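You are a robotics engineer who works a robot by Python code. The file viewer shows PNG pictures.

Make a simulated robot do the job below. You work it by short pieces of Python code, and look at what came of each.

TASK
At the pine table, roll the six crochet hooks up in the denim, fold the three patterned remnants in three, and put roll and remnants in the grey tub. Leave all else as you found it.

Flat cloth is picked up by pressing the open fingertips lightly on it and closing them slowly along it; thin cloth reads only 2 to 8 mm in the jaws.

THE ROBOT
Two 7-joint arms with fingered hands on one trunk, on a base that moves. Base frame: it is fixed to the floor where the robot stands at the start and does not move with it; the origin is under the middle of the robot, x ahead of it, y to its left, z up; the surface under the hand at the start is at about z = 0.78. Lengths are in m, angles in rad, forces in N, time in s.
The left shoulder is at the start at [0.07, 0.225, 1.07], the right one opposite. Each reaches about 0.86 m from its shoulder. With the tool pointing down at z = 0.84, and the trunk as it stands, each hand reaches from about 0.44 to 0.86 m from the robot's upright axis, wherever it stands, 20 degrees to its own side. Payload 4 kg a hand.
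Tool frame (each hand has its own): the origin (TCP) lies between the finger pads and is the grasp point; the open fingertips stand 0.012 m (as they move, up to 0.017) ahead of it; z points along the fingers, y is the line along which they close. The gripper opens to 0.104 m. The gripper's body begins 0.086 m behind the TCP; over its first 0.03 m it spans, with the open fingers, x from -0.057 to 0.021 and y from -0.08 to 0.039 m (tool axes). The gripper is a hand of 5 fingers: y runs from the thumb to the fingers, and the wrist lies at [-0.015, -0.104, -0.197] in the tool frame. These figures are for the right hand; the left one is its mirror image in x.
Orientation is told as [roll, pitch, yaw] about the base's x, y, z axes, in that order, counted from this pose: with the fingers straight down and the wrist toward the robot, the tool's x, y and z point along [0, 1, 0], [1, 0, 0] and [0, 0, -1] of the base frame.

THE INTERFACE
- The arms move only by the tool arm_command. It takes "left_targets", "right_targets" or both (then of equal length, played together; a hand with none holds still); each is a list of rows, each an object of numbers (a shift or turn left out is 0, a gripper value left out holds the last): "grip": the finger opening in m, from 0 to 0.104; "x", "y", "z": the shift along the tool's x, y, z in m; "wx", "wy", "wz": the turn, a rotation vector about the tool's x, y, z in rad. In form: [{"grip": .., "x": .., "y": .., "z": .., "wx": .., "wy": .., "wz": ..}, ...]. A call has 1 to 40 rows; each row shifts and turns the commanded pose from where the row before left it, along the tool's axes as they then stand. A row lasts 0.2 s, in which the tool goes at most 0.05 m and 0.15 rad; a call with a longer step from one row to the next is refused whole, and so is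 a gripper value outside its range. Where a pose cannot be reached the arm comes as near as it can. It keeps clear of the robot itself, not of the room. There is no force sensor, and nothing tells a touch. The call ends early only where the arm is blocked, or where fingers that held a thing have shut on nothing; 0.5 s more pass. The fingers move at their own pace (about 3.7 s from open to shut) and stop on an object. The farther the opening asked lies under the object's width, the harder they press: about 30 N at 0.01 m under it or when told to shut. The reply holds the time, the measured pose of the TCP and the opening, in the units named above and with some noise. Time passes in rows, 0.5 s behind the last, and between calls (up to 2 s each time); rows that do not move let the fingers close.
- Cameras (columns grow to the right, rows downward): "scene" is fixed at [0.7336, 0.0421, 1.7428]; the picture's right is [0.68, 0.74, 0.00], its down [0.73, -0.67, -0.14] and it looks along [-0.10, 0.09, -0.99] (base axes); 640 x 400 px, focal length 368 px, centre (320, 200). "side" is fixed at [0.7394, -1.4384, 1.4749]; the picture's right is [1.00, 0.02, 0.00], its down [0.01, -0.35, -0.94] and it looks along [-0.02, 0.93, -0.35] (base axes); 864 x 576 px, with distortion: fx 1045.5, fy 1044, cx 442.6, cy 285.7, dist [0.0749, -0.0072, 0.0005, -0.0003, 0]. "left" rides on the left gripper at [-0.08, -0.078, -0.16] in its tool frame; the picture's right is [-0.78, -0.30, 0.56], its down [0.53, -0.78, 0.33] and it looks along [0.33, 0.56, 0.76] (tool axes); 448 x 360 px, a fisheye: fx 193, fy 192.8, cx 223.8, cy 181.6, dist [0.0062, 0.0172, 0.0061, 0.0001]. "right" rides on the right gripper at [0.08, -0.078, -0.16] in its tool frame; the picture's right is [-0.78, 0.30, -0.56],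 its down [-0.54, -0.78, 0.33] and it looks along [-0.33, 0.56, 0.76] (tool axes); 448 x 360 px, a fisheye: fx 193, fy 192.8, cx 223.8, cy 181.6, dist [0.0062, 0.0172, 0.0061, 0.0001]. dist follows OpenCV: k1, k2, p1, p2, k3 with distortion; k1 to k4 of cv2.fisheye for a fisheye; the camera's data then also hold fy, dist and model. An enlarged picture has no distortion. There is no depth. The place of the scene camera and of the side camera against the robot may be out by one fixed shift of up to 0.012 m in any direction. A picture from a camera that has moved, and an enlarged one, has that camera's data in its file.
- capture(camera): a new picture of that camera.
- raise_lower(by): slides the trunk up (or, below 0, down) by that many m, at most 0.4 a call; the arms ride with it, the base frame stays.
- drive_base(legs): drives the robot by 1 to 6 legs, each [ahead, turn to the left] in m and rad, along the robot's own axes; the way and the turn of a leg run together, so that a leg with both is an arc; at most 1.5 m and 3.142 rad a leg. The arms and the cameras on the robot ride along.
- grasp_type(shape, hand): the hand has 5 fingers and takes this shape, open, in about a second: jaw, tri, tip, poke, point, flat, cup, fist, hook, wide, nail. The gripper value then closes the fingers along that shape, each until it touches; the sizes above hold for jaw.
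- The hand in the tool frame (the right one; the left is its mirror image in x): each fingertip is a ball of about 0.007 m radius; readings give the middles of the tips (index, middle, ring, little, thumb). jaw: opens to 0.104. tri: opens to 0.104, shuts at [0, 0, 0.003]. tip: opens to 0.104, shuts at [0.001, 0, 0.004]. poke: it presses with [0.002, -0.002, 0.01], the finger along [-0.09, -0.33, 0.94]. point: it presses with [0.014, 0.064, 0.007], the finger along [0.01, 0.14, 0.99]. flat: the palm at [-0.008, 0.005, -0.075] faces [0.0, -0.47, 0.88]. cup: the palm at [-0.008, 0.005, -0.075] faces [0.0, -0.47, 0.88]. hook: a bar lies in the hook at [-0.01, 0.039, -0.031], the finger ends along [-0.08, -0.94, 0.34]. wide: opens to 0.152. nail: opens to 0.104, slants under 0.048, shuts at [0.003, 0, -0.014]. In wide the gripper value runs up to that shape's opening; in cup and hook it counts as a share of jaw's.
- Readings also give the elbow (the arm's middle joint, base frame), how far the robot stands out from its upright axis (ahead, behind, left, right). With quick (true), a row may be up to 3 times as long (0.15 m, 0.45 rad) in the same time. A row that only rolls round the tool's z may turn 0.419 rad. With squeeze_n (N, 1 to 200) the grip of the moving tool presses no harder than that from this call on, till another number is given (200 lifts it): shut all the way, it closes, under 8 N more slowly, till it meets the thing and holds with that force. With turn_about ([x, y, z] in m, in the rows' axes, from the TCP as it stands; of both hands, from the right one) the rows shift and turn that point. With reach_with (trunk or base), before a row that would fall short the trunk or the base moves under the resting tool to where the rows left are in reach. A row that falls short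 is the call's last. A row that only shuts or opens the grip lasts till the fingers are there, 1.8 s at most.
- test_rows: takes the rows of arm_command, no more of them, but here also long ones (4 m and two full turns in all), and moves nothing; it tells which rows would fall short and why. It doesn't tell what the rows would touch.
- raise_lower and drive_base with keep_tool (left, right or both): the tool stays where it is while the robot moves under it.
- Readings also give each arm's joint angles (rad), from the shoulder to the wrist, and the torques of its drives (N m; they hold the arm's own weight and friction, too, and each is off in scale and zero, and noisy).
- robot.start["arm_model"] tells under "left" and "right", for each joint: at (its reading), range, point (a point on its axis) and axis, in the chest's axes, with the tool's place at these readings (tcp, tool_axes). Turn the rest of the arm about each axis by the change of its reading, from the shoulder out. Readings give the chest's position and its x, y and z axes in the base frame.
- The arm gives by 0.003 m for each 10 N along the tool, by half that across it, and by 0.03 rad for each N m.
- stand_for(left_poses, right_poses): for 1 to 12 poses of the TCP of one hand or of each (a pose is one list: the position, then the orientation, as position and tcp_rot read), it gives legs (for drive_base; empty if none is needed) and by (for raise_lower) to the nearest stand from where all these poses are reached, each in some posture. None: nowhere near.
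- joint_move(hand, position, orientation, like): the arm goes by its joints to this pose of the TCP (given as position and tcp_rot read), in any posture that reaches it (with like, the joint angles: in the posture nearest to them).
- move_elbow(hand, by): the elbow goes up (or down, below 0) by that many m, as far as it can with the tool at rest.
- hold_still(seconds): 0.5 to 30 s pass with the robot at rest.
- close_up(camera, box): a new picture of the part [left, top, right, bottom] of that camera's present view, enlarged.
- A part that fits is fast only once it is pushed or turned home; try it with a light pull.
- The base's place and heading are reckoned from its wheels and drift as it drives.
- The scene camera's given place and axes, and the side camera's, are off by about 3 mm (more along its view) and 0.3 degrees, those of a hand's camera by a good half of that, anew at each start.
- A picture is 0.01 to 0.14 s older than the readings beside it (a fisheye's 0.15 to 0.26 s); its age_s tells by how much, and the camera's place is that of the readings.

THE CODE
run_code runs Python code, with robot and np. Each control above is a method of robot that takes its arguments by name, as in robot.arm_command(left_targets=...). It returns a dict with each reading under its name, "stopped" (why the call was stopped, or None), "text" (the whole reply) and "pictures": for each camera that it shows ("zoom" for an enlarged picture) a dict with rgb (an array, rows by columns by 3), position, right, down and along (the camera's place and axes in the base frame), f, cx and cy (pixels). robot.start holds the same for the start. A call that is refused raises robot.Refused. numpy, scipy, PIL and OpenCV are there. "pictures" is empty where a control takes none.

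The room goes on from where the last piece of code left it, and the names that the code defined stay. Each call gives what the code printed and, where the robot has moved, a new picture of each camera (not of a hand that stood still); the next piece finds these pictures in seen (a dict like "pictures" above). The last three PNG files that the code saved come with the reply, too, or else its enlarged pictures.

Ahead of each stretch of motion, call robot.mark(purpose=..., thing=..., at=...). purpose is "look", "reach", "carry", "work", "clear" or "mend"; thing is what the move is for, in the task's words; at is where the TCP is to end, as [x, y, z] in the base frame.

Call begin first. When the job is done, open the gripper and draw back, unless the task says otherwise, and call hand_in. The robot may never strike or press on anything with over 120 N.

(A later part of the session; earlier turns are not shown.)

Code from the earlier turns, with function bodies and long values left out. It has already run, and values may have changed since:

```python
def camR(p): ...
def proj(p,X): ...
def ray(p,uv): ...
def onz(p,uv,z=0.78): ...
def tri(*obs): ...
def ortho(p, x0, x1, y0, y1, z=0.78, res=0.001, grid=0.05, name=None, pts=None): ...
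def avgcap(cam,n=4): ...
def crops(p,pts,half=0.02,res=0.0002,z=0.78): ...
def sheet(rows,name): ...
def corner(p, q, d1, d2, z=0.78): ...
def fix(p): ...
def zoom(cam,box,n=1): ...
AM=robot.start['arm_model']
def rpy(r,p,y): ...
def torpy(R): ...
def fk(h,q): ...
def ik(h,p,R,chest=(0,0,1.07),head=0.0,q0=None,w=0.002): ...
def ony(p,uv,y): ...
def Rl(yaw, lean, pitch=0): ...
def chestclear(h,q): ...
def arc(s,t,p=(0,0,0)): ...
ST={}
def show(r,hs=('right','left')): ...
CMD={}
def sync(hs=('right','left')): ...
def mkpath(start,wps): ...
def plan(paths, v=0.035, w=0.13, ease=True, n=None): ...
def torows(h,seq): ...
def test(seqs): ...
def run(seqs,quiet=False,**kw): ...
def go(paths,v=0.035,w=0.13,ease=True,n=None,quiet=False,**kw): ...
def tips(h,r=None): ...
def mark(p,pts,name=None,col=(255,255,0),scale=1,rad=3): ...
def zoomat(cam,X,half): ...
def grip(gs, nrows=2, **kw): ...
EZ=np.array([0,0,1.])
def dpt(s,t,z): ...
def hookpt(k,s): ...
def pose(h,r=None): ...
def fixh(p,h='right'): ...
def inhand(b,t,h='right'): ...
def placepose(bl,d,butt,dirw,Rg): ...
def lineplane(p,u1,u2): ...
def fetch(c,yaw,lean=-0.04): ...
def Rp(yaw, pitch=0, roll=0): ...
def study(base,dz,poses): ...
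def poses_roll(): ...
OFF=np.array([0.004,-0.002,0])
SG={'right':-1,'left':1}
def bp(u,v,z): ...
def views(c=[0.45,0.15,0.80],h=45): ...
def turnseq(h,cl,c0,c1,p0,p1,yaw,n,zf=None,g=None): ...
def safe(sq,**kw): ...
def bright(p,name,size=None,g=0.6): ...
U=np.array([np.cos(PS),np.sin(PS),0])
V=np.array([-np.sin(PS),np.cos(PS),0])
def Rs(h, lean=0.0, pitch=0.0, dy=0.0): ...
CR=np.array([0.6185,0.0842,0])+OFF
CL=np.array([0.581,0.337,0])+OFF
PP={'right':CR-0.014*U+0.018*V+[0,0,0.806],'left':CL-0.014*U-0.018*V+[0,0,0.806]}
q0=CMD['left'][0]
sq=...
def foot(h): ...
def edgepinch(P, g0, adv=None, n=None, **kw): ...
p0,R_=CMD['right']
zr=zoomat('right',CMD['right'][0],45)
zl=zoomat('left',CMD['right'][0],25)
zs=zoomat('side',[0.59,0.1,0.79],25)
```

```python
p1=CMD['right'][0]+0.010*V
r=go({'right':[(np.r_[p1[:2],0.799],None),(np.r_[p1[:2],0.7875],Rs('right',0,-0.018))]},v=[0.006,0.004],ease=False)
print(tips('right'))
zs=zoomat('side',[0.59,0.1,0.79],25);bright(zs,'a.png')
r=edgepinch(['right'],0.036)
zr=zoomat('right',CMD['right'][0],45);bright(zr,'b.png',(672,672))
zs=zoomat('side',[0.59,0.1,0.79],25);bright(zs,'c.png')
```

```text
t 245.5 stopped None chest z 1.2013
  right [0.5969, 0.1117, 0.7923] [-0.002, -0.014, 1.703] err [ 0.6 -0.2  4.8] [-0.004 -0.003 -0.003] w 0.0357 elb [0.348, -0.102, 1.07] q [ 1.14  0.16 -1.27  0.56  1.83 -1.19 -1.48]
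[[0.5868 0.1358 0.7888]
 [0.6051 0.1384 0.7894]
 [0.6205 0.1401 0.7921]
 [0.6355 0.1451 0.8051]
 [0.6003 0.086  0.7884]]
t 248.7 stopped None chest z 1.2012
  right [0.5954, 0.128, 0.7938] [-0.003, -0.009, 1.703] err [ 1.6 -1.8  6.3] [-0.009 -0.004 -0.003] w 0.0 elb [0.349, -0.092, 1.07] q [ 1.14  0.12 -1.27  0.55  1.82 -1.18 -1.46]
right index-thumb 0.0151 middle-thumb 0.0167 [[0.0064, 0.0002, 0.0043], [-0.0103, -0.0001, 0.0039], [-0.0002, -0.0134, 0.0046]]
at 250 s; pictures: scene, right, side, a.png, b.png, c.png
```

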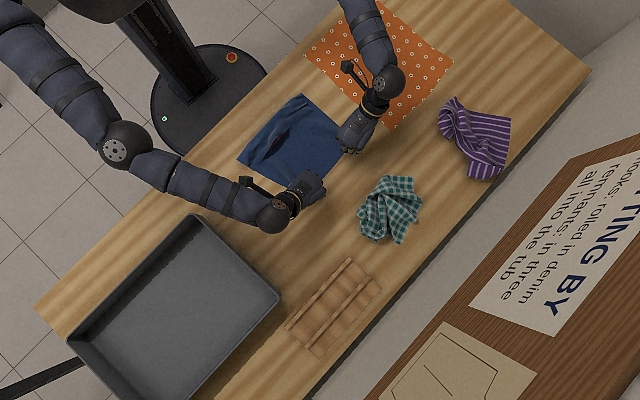

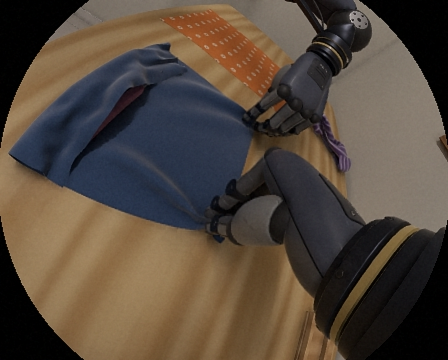

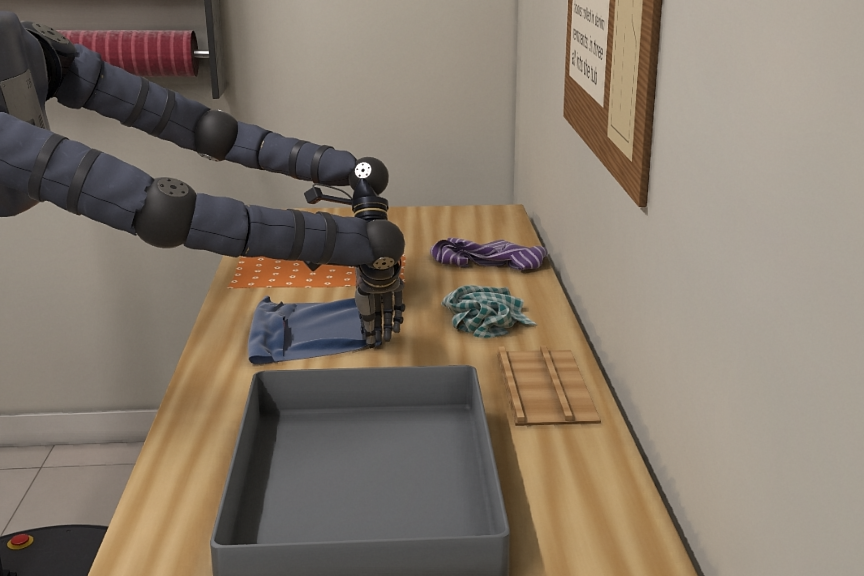

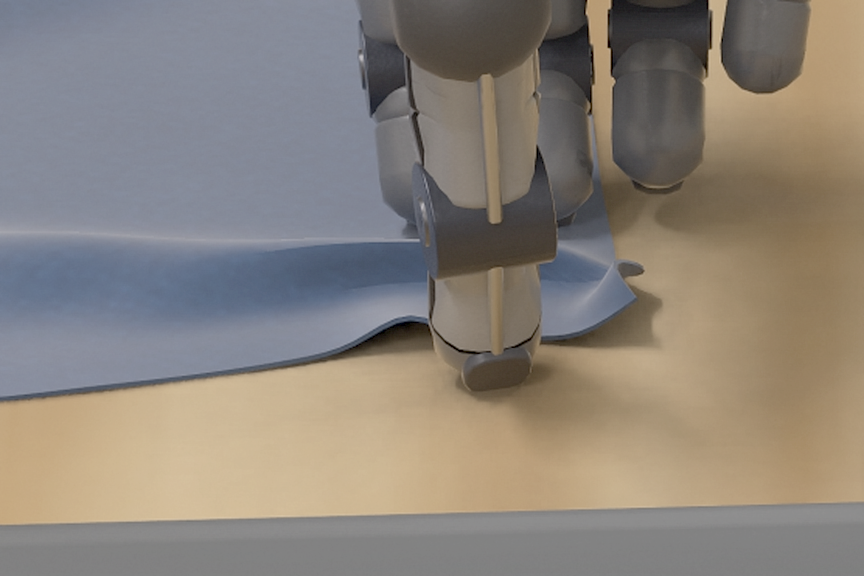

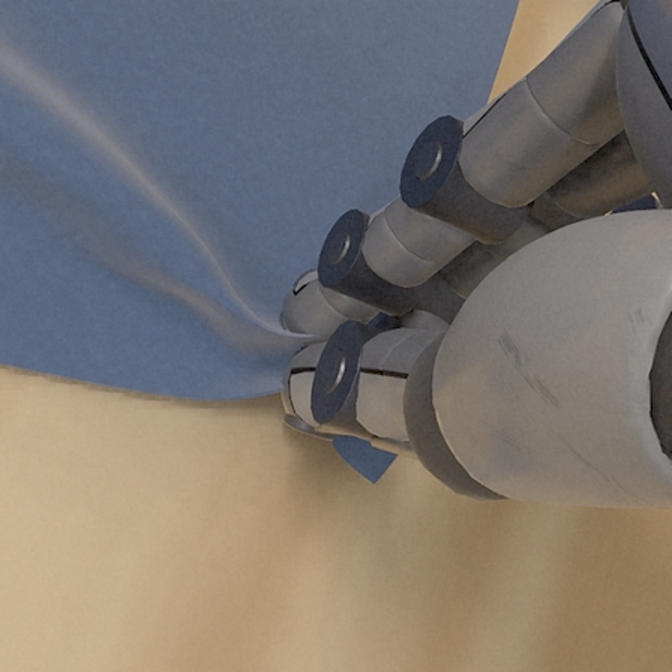

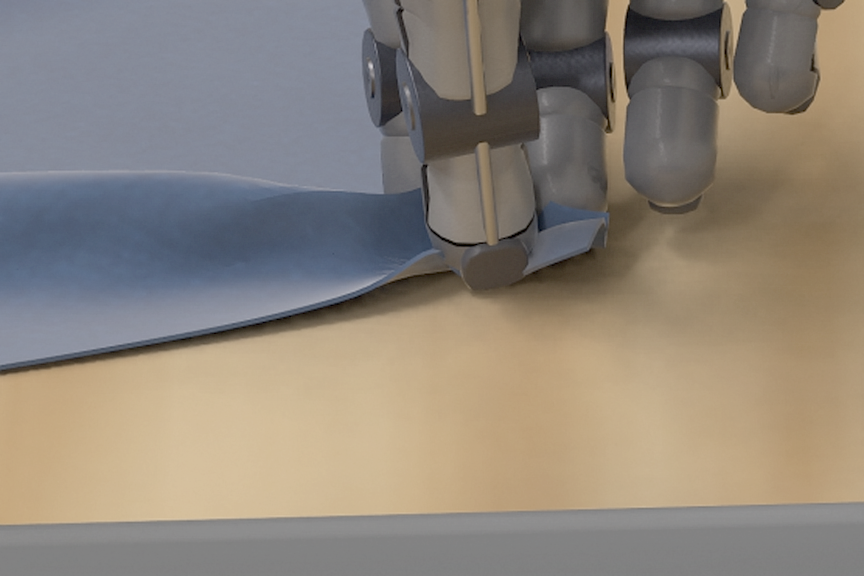

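```python
import inspect
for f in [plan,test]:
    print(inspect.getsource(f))
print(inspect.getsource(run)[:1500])
zs,zr,zl,zc=views([0.50,0.19,0.80],70)
```

```text
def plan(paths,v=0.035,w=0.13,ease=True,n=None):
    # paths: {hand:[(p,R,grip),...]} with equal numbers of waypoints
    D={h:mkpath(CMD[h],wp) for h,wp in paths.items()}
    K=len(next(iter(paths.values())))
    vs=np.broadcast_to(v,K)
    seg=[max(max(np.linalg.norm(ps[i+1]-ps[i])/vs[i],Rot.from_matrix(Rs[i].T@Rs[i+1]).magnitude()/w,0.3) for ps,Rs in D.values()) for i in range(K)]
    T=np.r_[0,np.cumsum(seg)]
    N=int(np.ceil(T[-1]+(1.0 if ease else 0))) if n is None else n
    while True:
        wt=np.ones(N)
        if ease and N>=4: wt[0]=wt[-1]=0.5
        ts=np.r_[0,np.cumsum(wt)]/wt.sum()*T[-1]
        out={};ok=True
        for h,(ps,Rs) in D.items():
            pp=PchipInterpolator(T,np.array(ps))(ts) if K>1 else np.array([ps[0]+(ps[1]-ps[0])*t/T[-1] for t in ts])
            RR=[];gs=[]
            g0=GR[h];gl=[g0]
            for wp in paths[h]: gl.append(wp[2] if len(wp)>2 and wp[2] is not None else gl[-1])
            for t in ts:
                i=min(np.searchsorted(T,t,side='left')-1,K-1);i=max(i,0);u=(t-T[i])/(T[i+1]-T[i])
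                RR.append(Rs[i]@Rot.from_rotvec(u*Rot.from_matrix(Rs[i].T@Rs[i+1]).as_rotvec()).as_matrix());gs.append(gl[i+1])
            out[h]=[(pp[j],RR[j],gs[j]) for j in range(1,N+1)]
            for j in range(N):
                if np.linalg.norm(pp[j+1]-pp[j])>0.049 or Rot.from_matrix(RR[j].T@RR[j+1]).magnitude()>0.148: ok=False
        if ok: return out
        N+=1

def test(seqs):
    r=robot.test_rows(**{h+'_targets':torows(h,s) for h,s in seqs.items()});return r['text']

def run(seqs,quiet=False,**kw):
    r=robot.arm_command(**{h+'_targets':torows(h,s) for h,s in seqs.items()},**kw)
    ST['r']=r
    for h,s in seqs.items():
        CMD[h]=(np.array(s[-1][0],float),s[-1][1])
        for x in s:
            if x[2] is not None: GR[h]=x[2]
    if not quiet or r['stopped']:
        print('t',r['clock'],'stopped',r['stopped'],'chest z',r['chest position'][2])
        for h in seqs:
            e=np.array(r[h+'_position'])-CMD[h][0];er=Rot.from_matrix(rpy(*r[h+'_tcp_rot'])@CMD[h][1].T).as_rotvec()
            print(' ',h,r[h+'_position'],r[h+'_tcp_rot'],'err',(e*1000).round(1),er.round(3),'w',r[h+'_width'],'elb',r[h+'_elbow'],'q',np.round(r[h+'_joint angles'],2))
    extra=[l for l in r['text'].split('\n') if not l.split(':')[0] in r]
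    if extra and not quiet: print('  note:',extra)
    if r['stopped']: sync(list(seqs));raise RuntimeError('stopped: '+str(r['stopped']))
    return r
at 252 s; pictures: c.png, b.png, a.png
```

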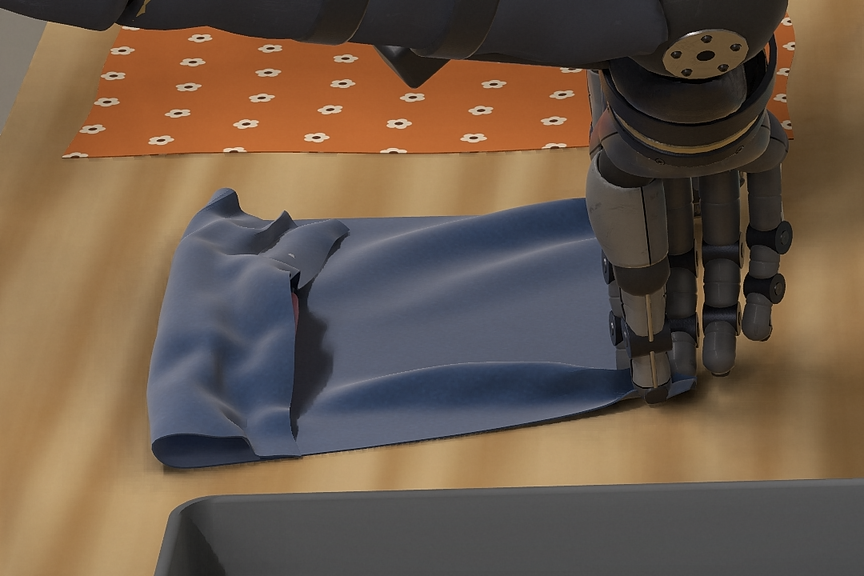

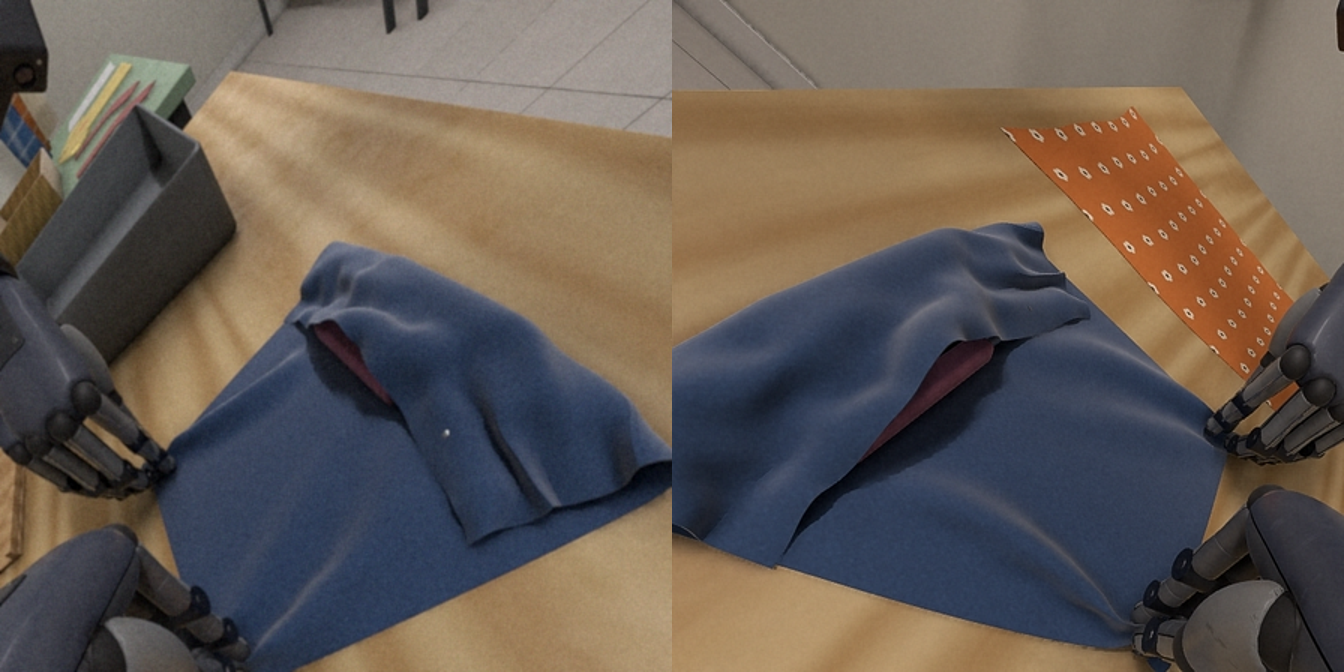

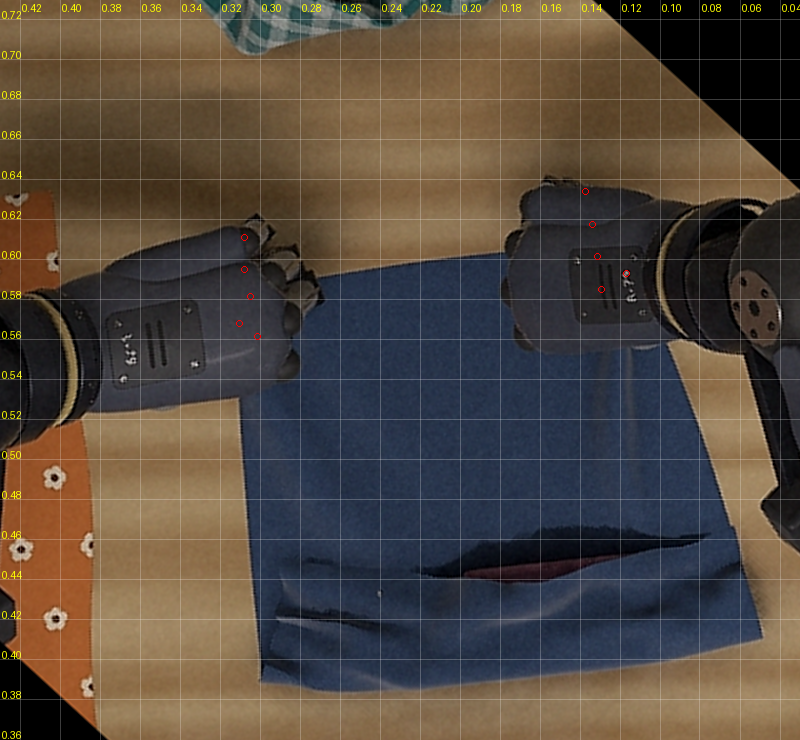

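```python
P0={h:pose(h)[0].copy() for h in CMD}
PV=np.array([0.448,0.168,0.0])
S0={h:float((P0[h]-PV)@U) for h in P0};T0={h:float((P0[h]-PV)@V) for h in P0}
print(S0,T0,U,V)
def W(h,s,z,dt=0.0): return PV+U*s+V*(T0[h]+SG[h]*dt)+EZ*z
robot.mark(purpose='work',thing='denim',at=[0.345,0.16,0.80])
PIT={'right':-0.018,'left':-0.003}
sq=plan({h:[(W(h,S0[h]-0.001,0.800),Rs(h,0,PIT[h]),0.0),(W(h,S0[h]-0.008,0.828),Rs(h,-0.05,PIT[h]),0.0)] for h in CMD},v=0.012)
r=safe(sq)
for h in CMD:
    T=np.array(r[h+'_fingertips']);print(h,np.linalg.norm(T[0]-T[4]).round(4),np.linalg.norm(T[1]-T[4]).round(4))
zs,zr,zl,zc=views([0.52,0.19,0.81],70)
```

```text
{'right': 0.14067524377925647, 'left': 0.1414659073651844} {'right': -0.05947466509066507, 'left': 0.11500646526758852} [0.9909 0.1346 0.    ] [-0.1346  0.9909  0.    ]
t 253.4 stopped None chest z 1.2011
  right [0.5881, 0.1268, 0.828] [-0.047, -0.021, 1.702] err [ 0.6 -0.1 -0. ] [ 0.003  0.003 -0.005] w 0.0 elb [0.346, -0.139, 1.073] q [ 1.14  0.27 -1.27  0.86  1.77 -1.14 -1.3 ]
  left [0.565, 0.2989, 0.8277] [0.047, -0.005, -1.435] err [ 0.2 -1.  -0.3] [-0.002  0.003  0.001] w 0.0 elb [0.271, 0.524, 1.05] q [ 1.    0.52 -1.08  1.13  1.61 -1.15 -1.13]
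right 0.0137 0.0134
left 0.0129 0.0114
at 257 s; pictures: scene, right, left, side, c.png, b.png, a.png
```

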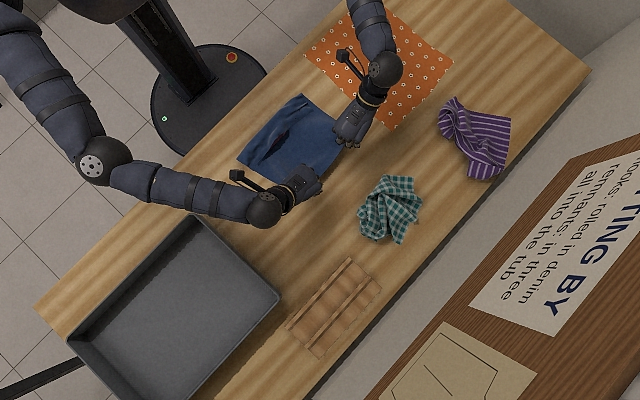

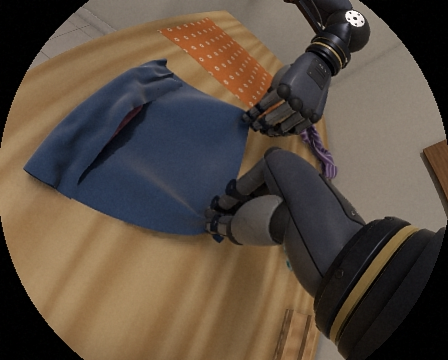

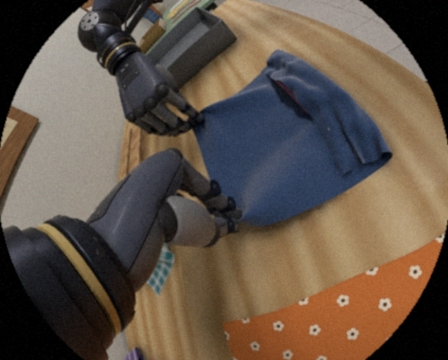

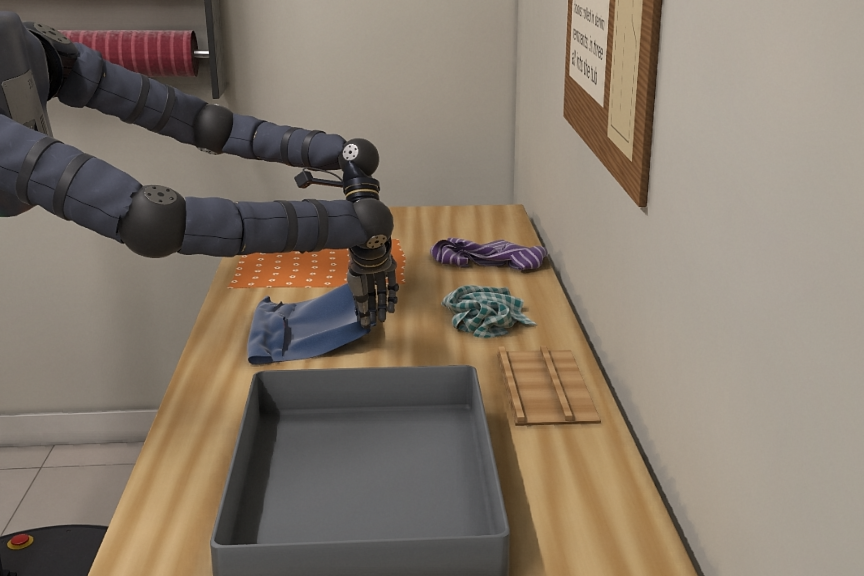

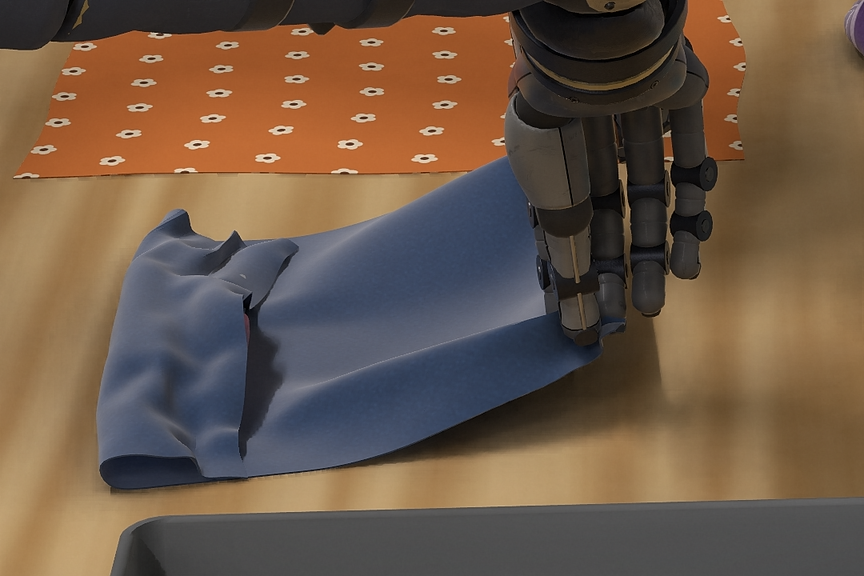

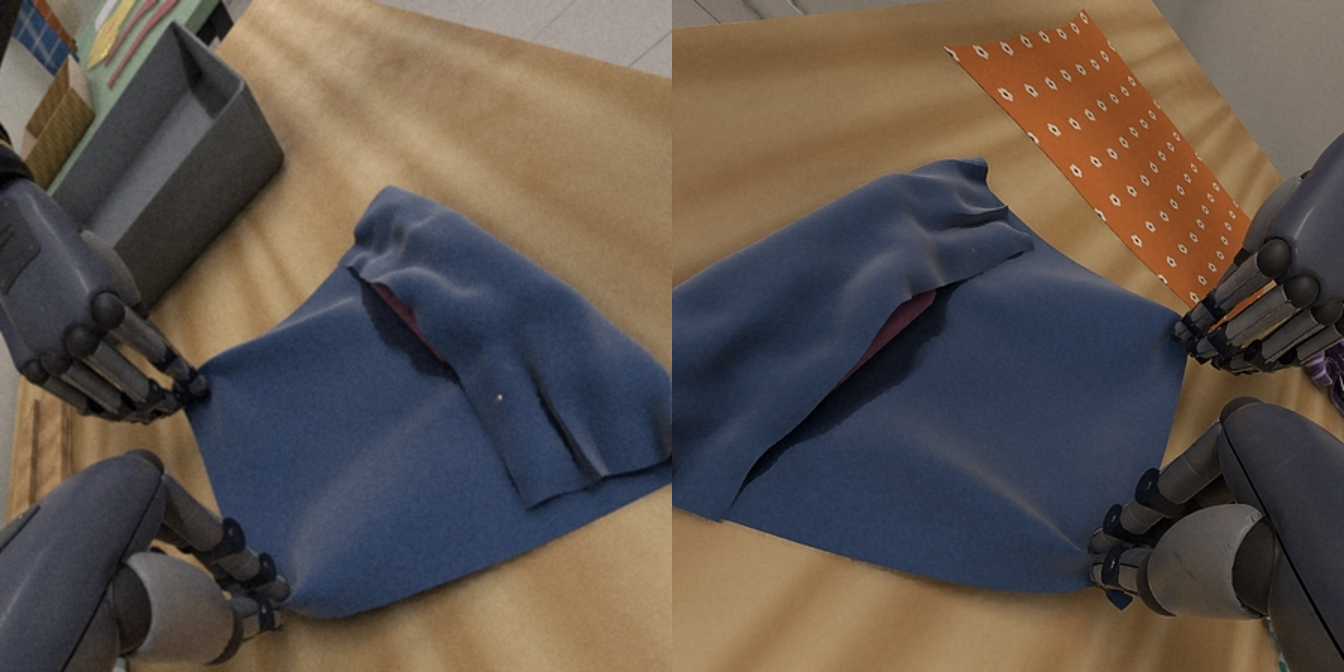

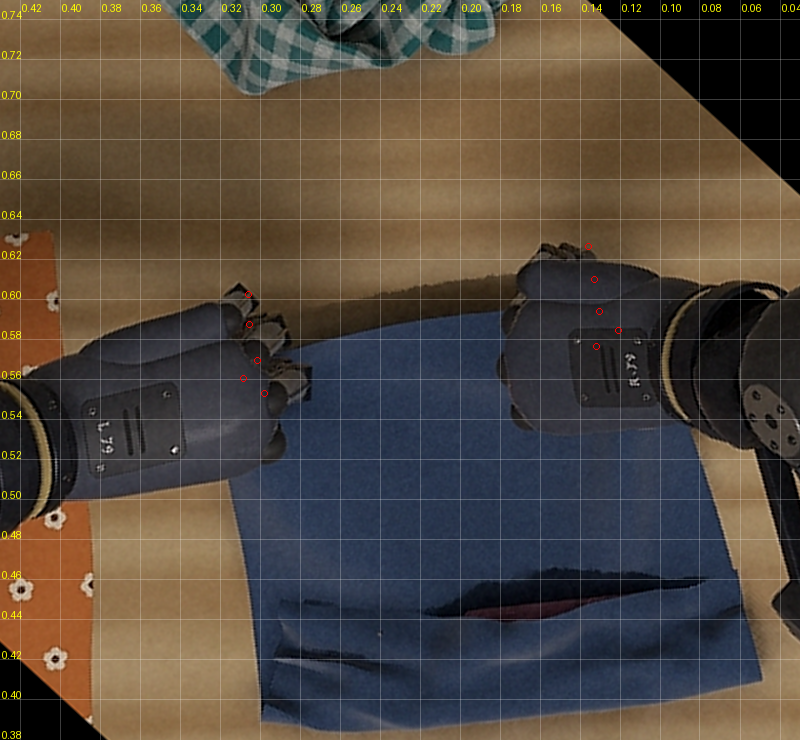

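```python
def W(h,s,z,dv=0.0): return PV+U*s+V*(T0[h]+dv)+EZ*z
wp=[(0.099,0.885,-0.15,-0.002),(0.047,0.918,-0.27,-0.004),(0.0,0.925,-0.35,-0.006),(-0.061,0.910,-0.45,-0.008),(-0.103,0.868,-0.55,-0.010)]
sq=plan({h:[(W(h,s,z,dv),Rs(h,l,PIT[h]),0.0) for s,z,l,dv in wp] for h in CMD},v=0.022)
r=safe(sq)
for h in CMD:
    T=np.array(r[h+'_fingertips']);print(h,np.linalg.norm(T[0]-T[4]).round(4),np.linalg.norm(T[1]-T[4]).round(4))
zs,zr,zl,zc=views([0.41,0.18,0.82],60)
```

```text
t 263.7 stopped None chest z 1.2014
  right [0.3557, 0.0852, 0.8681] [-0.548, -0.012, 1.709] err [ 0.4 -0.1  0.1] [-0.004  0.002 -0.006] w 0.0 elb [0.216, -0.335, 1.069] q [ 0.86  0.96 -1.44  2.34  0.64 -0.74 -0.33]
  left [0.3321, 0.2582, 0.8673] [0.548, -0.002, -1.44] err [ 0.3  0.  -0.7] [ 0.     0.002 -0.003] w 0.0 elb [0.117, 0.64, 1.043] q [ 0.55  1.01 -1.17  2.44  0.47 -0.87 -0.24]
right 0.0135 0.0127
left 0.0129 0.0114
at 267 s; pictures: scene, right, left, side, c.png, b.png, a.png
```

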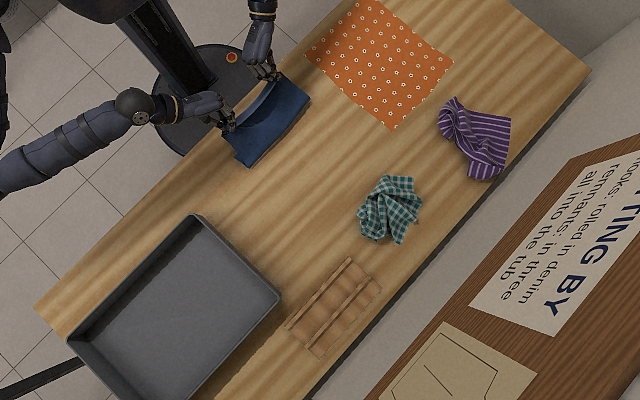

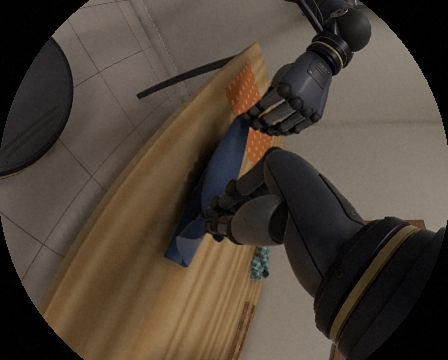

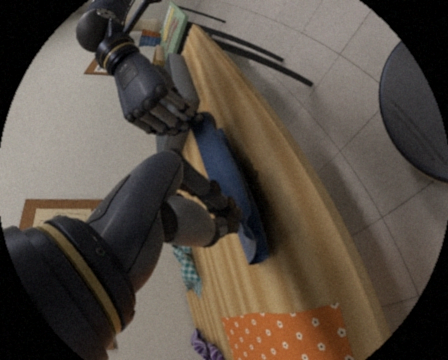

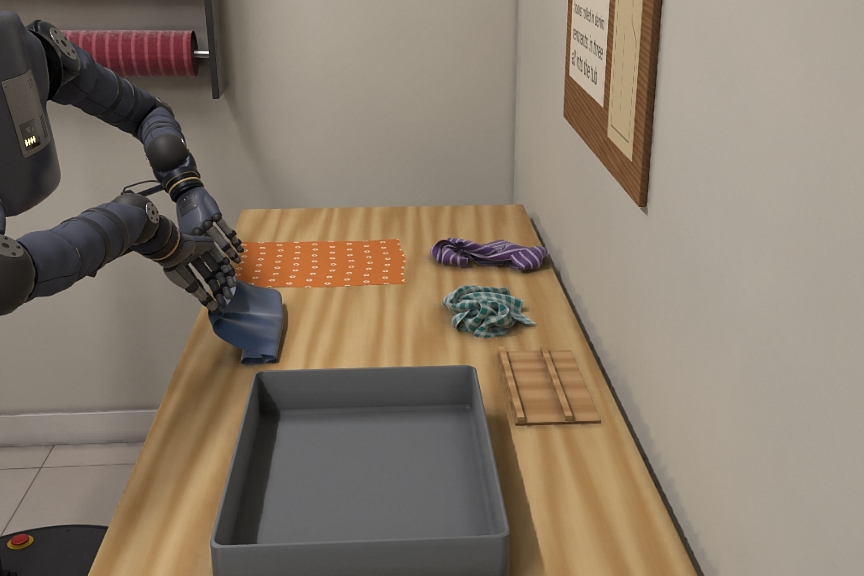

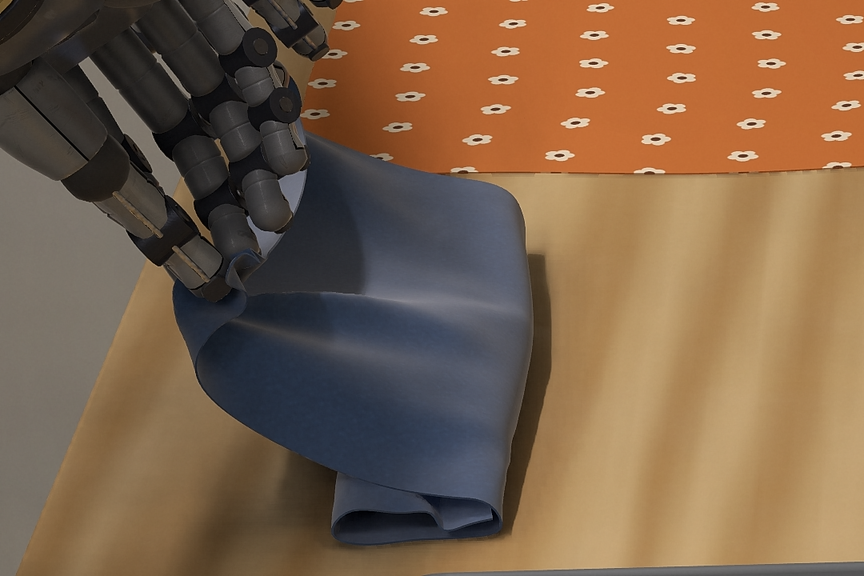

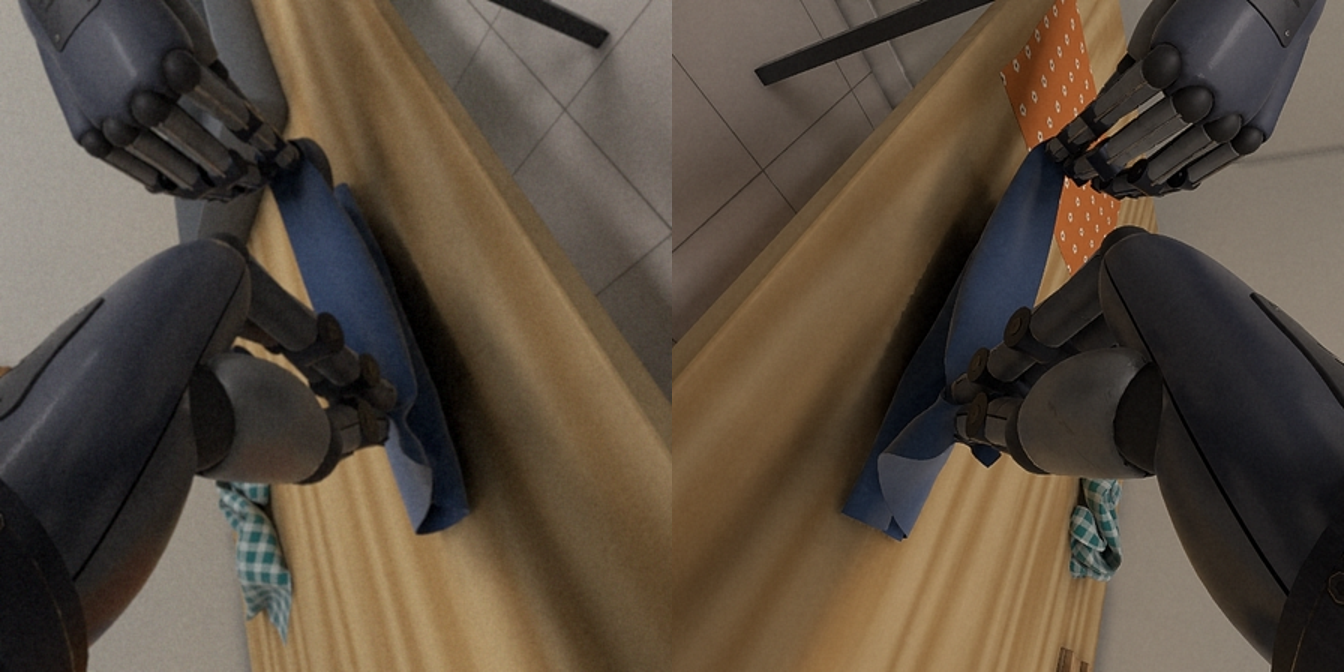

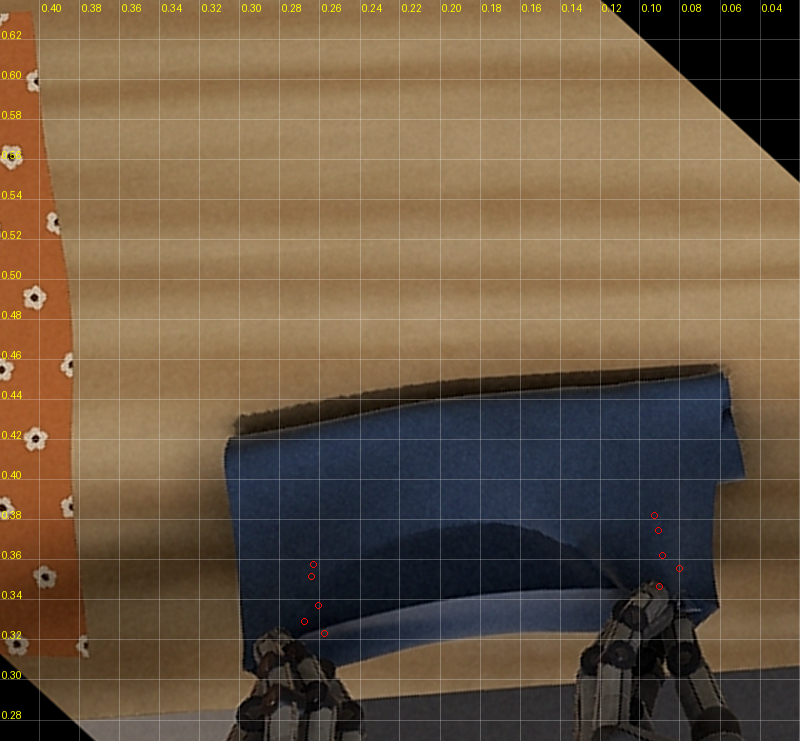

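```python
print(AM['right']['range'])
for l,s,z in [(-0.9,-0.115,0.84),(-1.2,-0.122,0.83),(-1.5,-0.125,0.825),(-1.8,-0.125,0.825),(-2.1,-0.125,0.825)]:
    sq=plan({h:[(W(h,s,z,-0.01),Rs(h,l,PIT[h]),0.0)] for h in CMD},v=0.022)
    print(l,test(sq)[:400])
ch=ST['r']['chest position'];print(ch)
for dx in [0,-0.1,-0.2]:
  print('dx',dx)
  for h in CMD:
    q=np.array(ST['r'][h+'_joint angles'])
    for l,s,z in [(-0.9,-0.115,0.84),(-1.2,-0.122,0.83),(-1.5,-0.125,0.825),(-1.8,-0.125,0.825),(-2.1,-0.125,0.825)]:
        q,e,er=ik(h,W(h,s,z,-0.01),Rs(h,l,PIT[h]),chest=(ch[0]+dx,ch[1],ch[2]),head=0.051,q0=q)
        print('  ',h,l,q.round(2),round(e,3),round(er,2),round(chestclear(h,q),2))
```

```text
[[-1.15192, 2.96706], [-0.40143, 2.56563], [-2.56563, 2.56563], [0.03491, 2.51327], [-2.86234, 2.86234], [-2.00713, 2.00713], [-3.00197, 3.00197]]
-0.9 every row is in reach
left fingertips at the last pose, as now bent (base frame): [[0.319, 0.256, 0.831], [0.329, 0.256, 0.843], [0.338, 0.26, 0.86], [0.338, 0.258, 0.881], [0.323, 0.265, 0.838]]
right fingertips at the last pose, as now bent (base frame): [[0.342, 0.087, 0.832], [0.354, 0.085, 0.846], [0.36, 0.086, 0.861], [0.361, 0.088, 0.881], [0.349, 0.077, 0.837]]
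-1.2 every row is in reach
left fingertips at the last pose, as now bent (base frame): [[0.315, 0.255, 0.821], [0.32, 0.255, 0.835], [0.324, 0.258, 0.854], [0.318, 0.256, 0.874], [0.317, 0.264, 0.829]]
right fingertips at the last pose, as now bent (base frame): [[0.337, 0.086, 0.822], [0.344, 0.084, 0.839], [0.346, 0.084, 0.855], [0.341, 0.085, 0.874], [0.342, 0.077, 0.828]]
-1.5 every row is in reach
left fingertips at the last pose, as now bent (base frame): [[0.314, 0.255, 0.816], [0.316, 0.254, 0.832], [0.314, 0.257, 0.851], [0.302, 0.253, 0.868], [0.314, 0.264, 0.825]]
right fingertips at the last pose, as now bent (base frame): [[0.337, 0.086, 0.818], [0.339, 0.083, 0.836], [0.336, 0.083, 0.852], [0.325, 0.083, 0.869], [0.34, 0.076, 0.825]]
-1.8 every row is in reach
left fingertips at the last pose, as now bent (base frame): [[0.316, 0.255, 0.818], [0.313, 0.254, 0.833], [0.305, 0.256, 0.851], [0.289, 0.252, 0.864], [0.313, 0.264, 0.826]]
right fingertips at the last pose, as now bent (base frame): [[0.339, 0.086, 0.819], [0.335, 0.083, 0.837], [0.328, 0.082, 0.851], [0.312, 0.081, 0.864], [0.339, 0.076, 0.826]]
-2.1 every row is in reach
left fingertips at the last pose, as now bent (base frame): [[0.318, 0.255, 0.82], [0.31, 0.253, 0.833], [0.298, 0.255, 0.848], [0.279, 0.25, 0.855], [0.312, 0.264, 0.827]]
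right fingertips at the last pose, as now bent (base frame): [[0.34, 0.086, 0.821], [0.332, 0.082, 0.836], [0.32, 0.081, 0.848], [0.302, 0.08, 0.856], [0.339, 0.076, 0.828]]
[-0.0349, 0.1369, 1.2014]
dx 0
   right -0.9 [ 0.4   0.97 -1.3   2.34 -0.12 -0.6  -0.24] 0.0 0.0 0.13
   right -1.2 [-0.03  0.89 -1.04  2.24 -0.79 -0.39 -0.08] 0.0 0.0 0.15
   right -1.5 [ 0.09  0.88 -1.3   2.05 -1.71 -0.6   0.6 ] 0.0 0.0 0.2
   right -1.8 [ 0.16  0.81 -1.43  1.83 -2.09 -0.87  0.78] 0.0 0.0 0.24
   right -2.1 [ 0.21  0.69 -1.48  1.57 -2.33 -1.14  0.82] 0.0 0.0 0.26
   left -0.9 [ 0.15  0.97 -1.14  2.41 -0.31 -0.74 -0.15] 0.0 0.0 0.11
   left -1.2 [-0.07  0.91 -1.12  2.28 -1.01 -0.64  0.11] 0.0 0.0 0.14
   left -1.5 [-0.04  0.87 -1.26  2.08 -1.64 -0.77  0.47] 0.0 0.0 0.19
   left -1.8 [ 0.02  0.79 -1.36  1.86 -2.01 -0.99  0.62] 0.0 0.0 0.23
   left -2.1 [ 0.09  0.69 -1.41  1.6  -2.26 -1.22  0.67] 0.0 0.0 0.26
dx -0.1
   right -0.9 [ 0.66  0.9  -1.32  2.09  0.23 -0.46 -0.39] 0.0 0.0 0.21
   right -1.2 [ 0.18  0.8  -0.95  2.04 -0.24 -0.27 -0.46] 0.0 0.0 0.2
   right -1.5 [-0.17  0.54 -0.59  1.89 -0.42  0.11 -0.77] 0.0 0.0 0.21
   right -1.8 [-0.24  0.34 -0.42  1.67 -0.43  0.53 -1.09] 0.0 0.0 0.23
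   right -2.1 [-0.17  0.21 -0.36  1.4  -0.41  0.94 -1.35] 0.0 0.0 0.21
   left -0.9 [ 0.42  0.87 -1.13  2.18  0.04 -0.66 -0.29] 0.0 0.0 0.18
   left -1.2 [ 0.06  0.77 -0.92  2.11 -0.55 -0.47 -0.23] 0.0 0.0 0.18
   left -1.5 [ 0.08  0.76 -1.08  1.95 -1.49 -0.54  0.46] 0.0 0.0 0.21
   left -1.8 [ 0.18  0.71 -1.26  1.73 -1.95 -0.82  0.73] 0.0 0.0 0.24
   left -2.1 [ 0.25  0.61 -1.34  1.46 -2.21 -1.11  0.82] 0.0 0.0 0.25
dx -0.2
   right -0.9 [ 0.97  0.8  -1.5   1.77  0.57 -0.29 -0.55] 0.0 0.0 0.27
   right -1.2 [ 0.48  0.73 -1.05  1.76  0.15 -0.17 -0.69] 0.0 0.0 0.25
   right -1.5 [ 0.19  0.56 -0.76  1.64 -0.02  0.13 -0.98] 0.0 0.0 0.24
   right -1.8 [ 0.12  0.41 -0.64  1.42 -0.07  0.52 -1.23] 0.0 0.0 0.24
   right -2.1 [ 0.19  0.28 -0.6   1.1  -0.11  0.95 -1.45] 0.0 0.0 0.22
   left -0.9 [ 0.68  0.76 -1.19  1.89  0.31 -0.55 -0.43] 0.0 0.0 0.24
   left -1.2 [ 0.3   0.65 -0.91  1.86 -0.2  -0.38 -0.46] 0.0 0.0 0.22
   left -1.5 [-0.01  0.38 -0.55  1.73 -0.47  0.   -0.74] 0.0 0.0 0.22
   left -1.8 [-0.09  0.16 -0.33  1.51 -0.49  0.46 -1.1 ] 0.0 0.0 0.21
   left -2.1 [ 0.    0.05 -0.23  1.2  -0.45  0.9  -1.39] 0.0 0.0 0.2
at 271 s; pictures: scene, side
```

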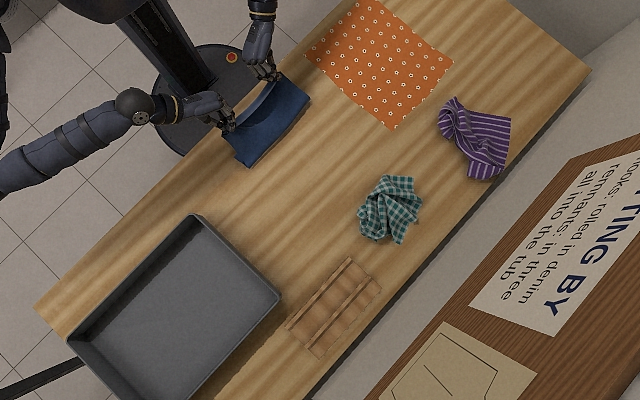

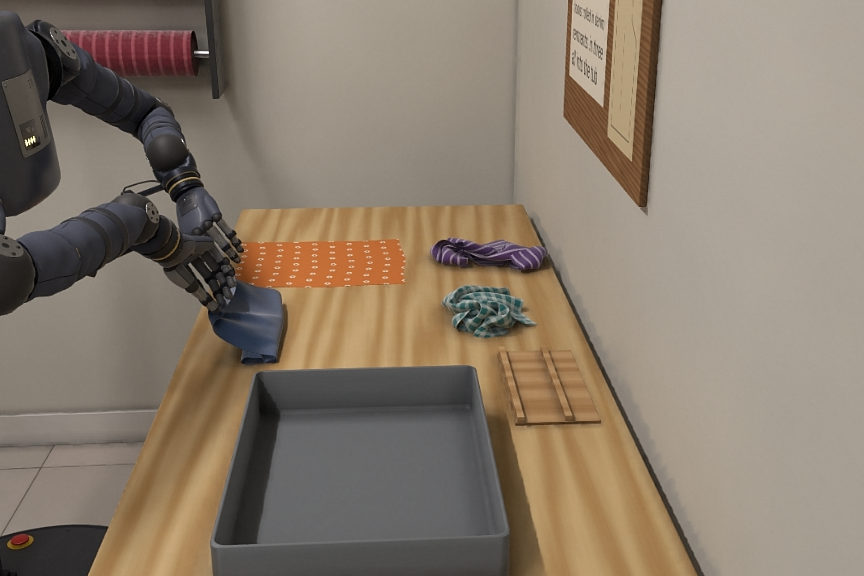

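```python
wp=[(-0.112,0.848,-1.05),(-0.119,0.826,-1.6)]
sq=plan({h:[(W(h,s,z,-0.010),Rs(h,l,PIT[h]),0.0) for s,z,l in wp] for h in CMD},v=0.02,w=0.12)
r=safe(sq)
for h in CMD:
    T=np.array(r[h+'_fingertips']);print(h,np.linalg.norm(T[0]-T[4]).round(4),np.linalg.norm(T[1]-T[4]).round(4))
zs,zr,zl,zc=views([0.39,0.18,0.81],55)
```

```text
t 276.5 stopped None chest z 1.2009
  right [0.3394, 0.0836, 0.8262] [-1.599, 0.002, 1.716] err [-0.   0.5  0.2] [-0.002  0.001 -0.008] w 0.0 elb [0.044, -0.309, 0.959] q [-0.09  0.8  -1.08  1.98 -2.02 -0.52  0.78]
  left [0.3162, 0.2559, 0.8251] [1.595, -0.003, -1.438] err [ 0.3 -0.1 -0.9] [-0.004  0.005  0.001] w 0.0 elb [-0.018, 0.589, 0.961] q [-0.17  0.8  -1.1   2.01 -1.87 -0.71  0.58]
right 0.0124 0.0112
left 0.0117 0.0124
at 280 s; pictures: scene, right, left, side, c.png, b.png, a.png
```

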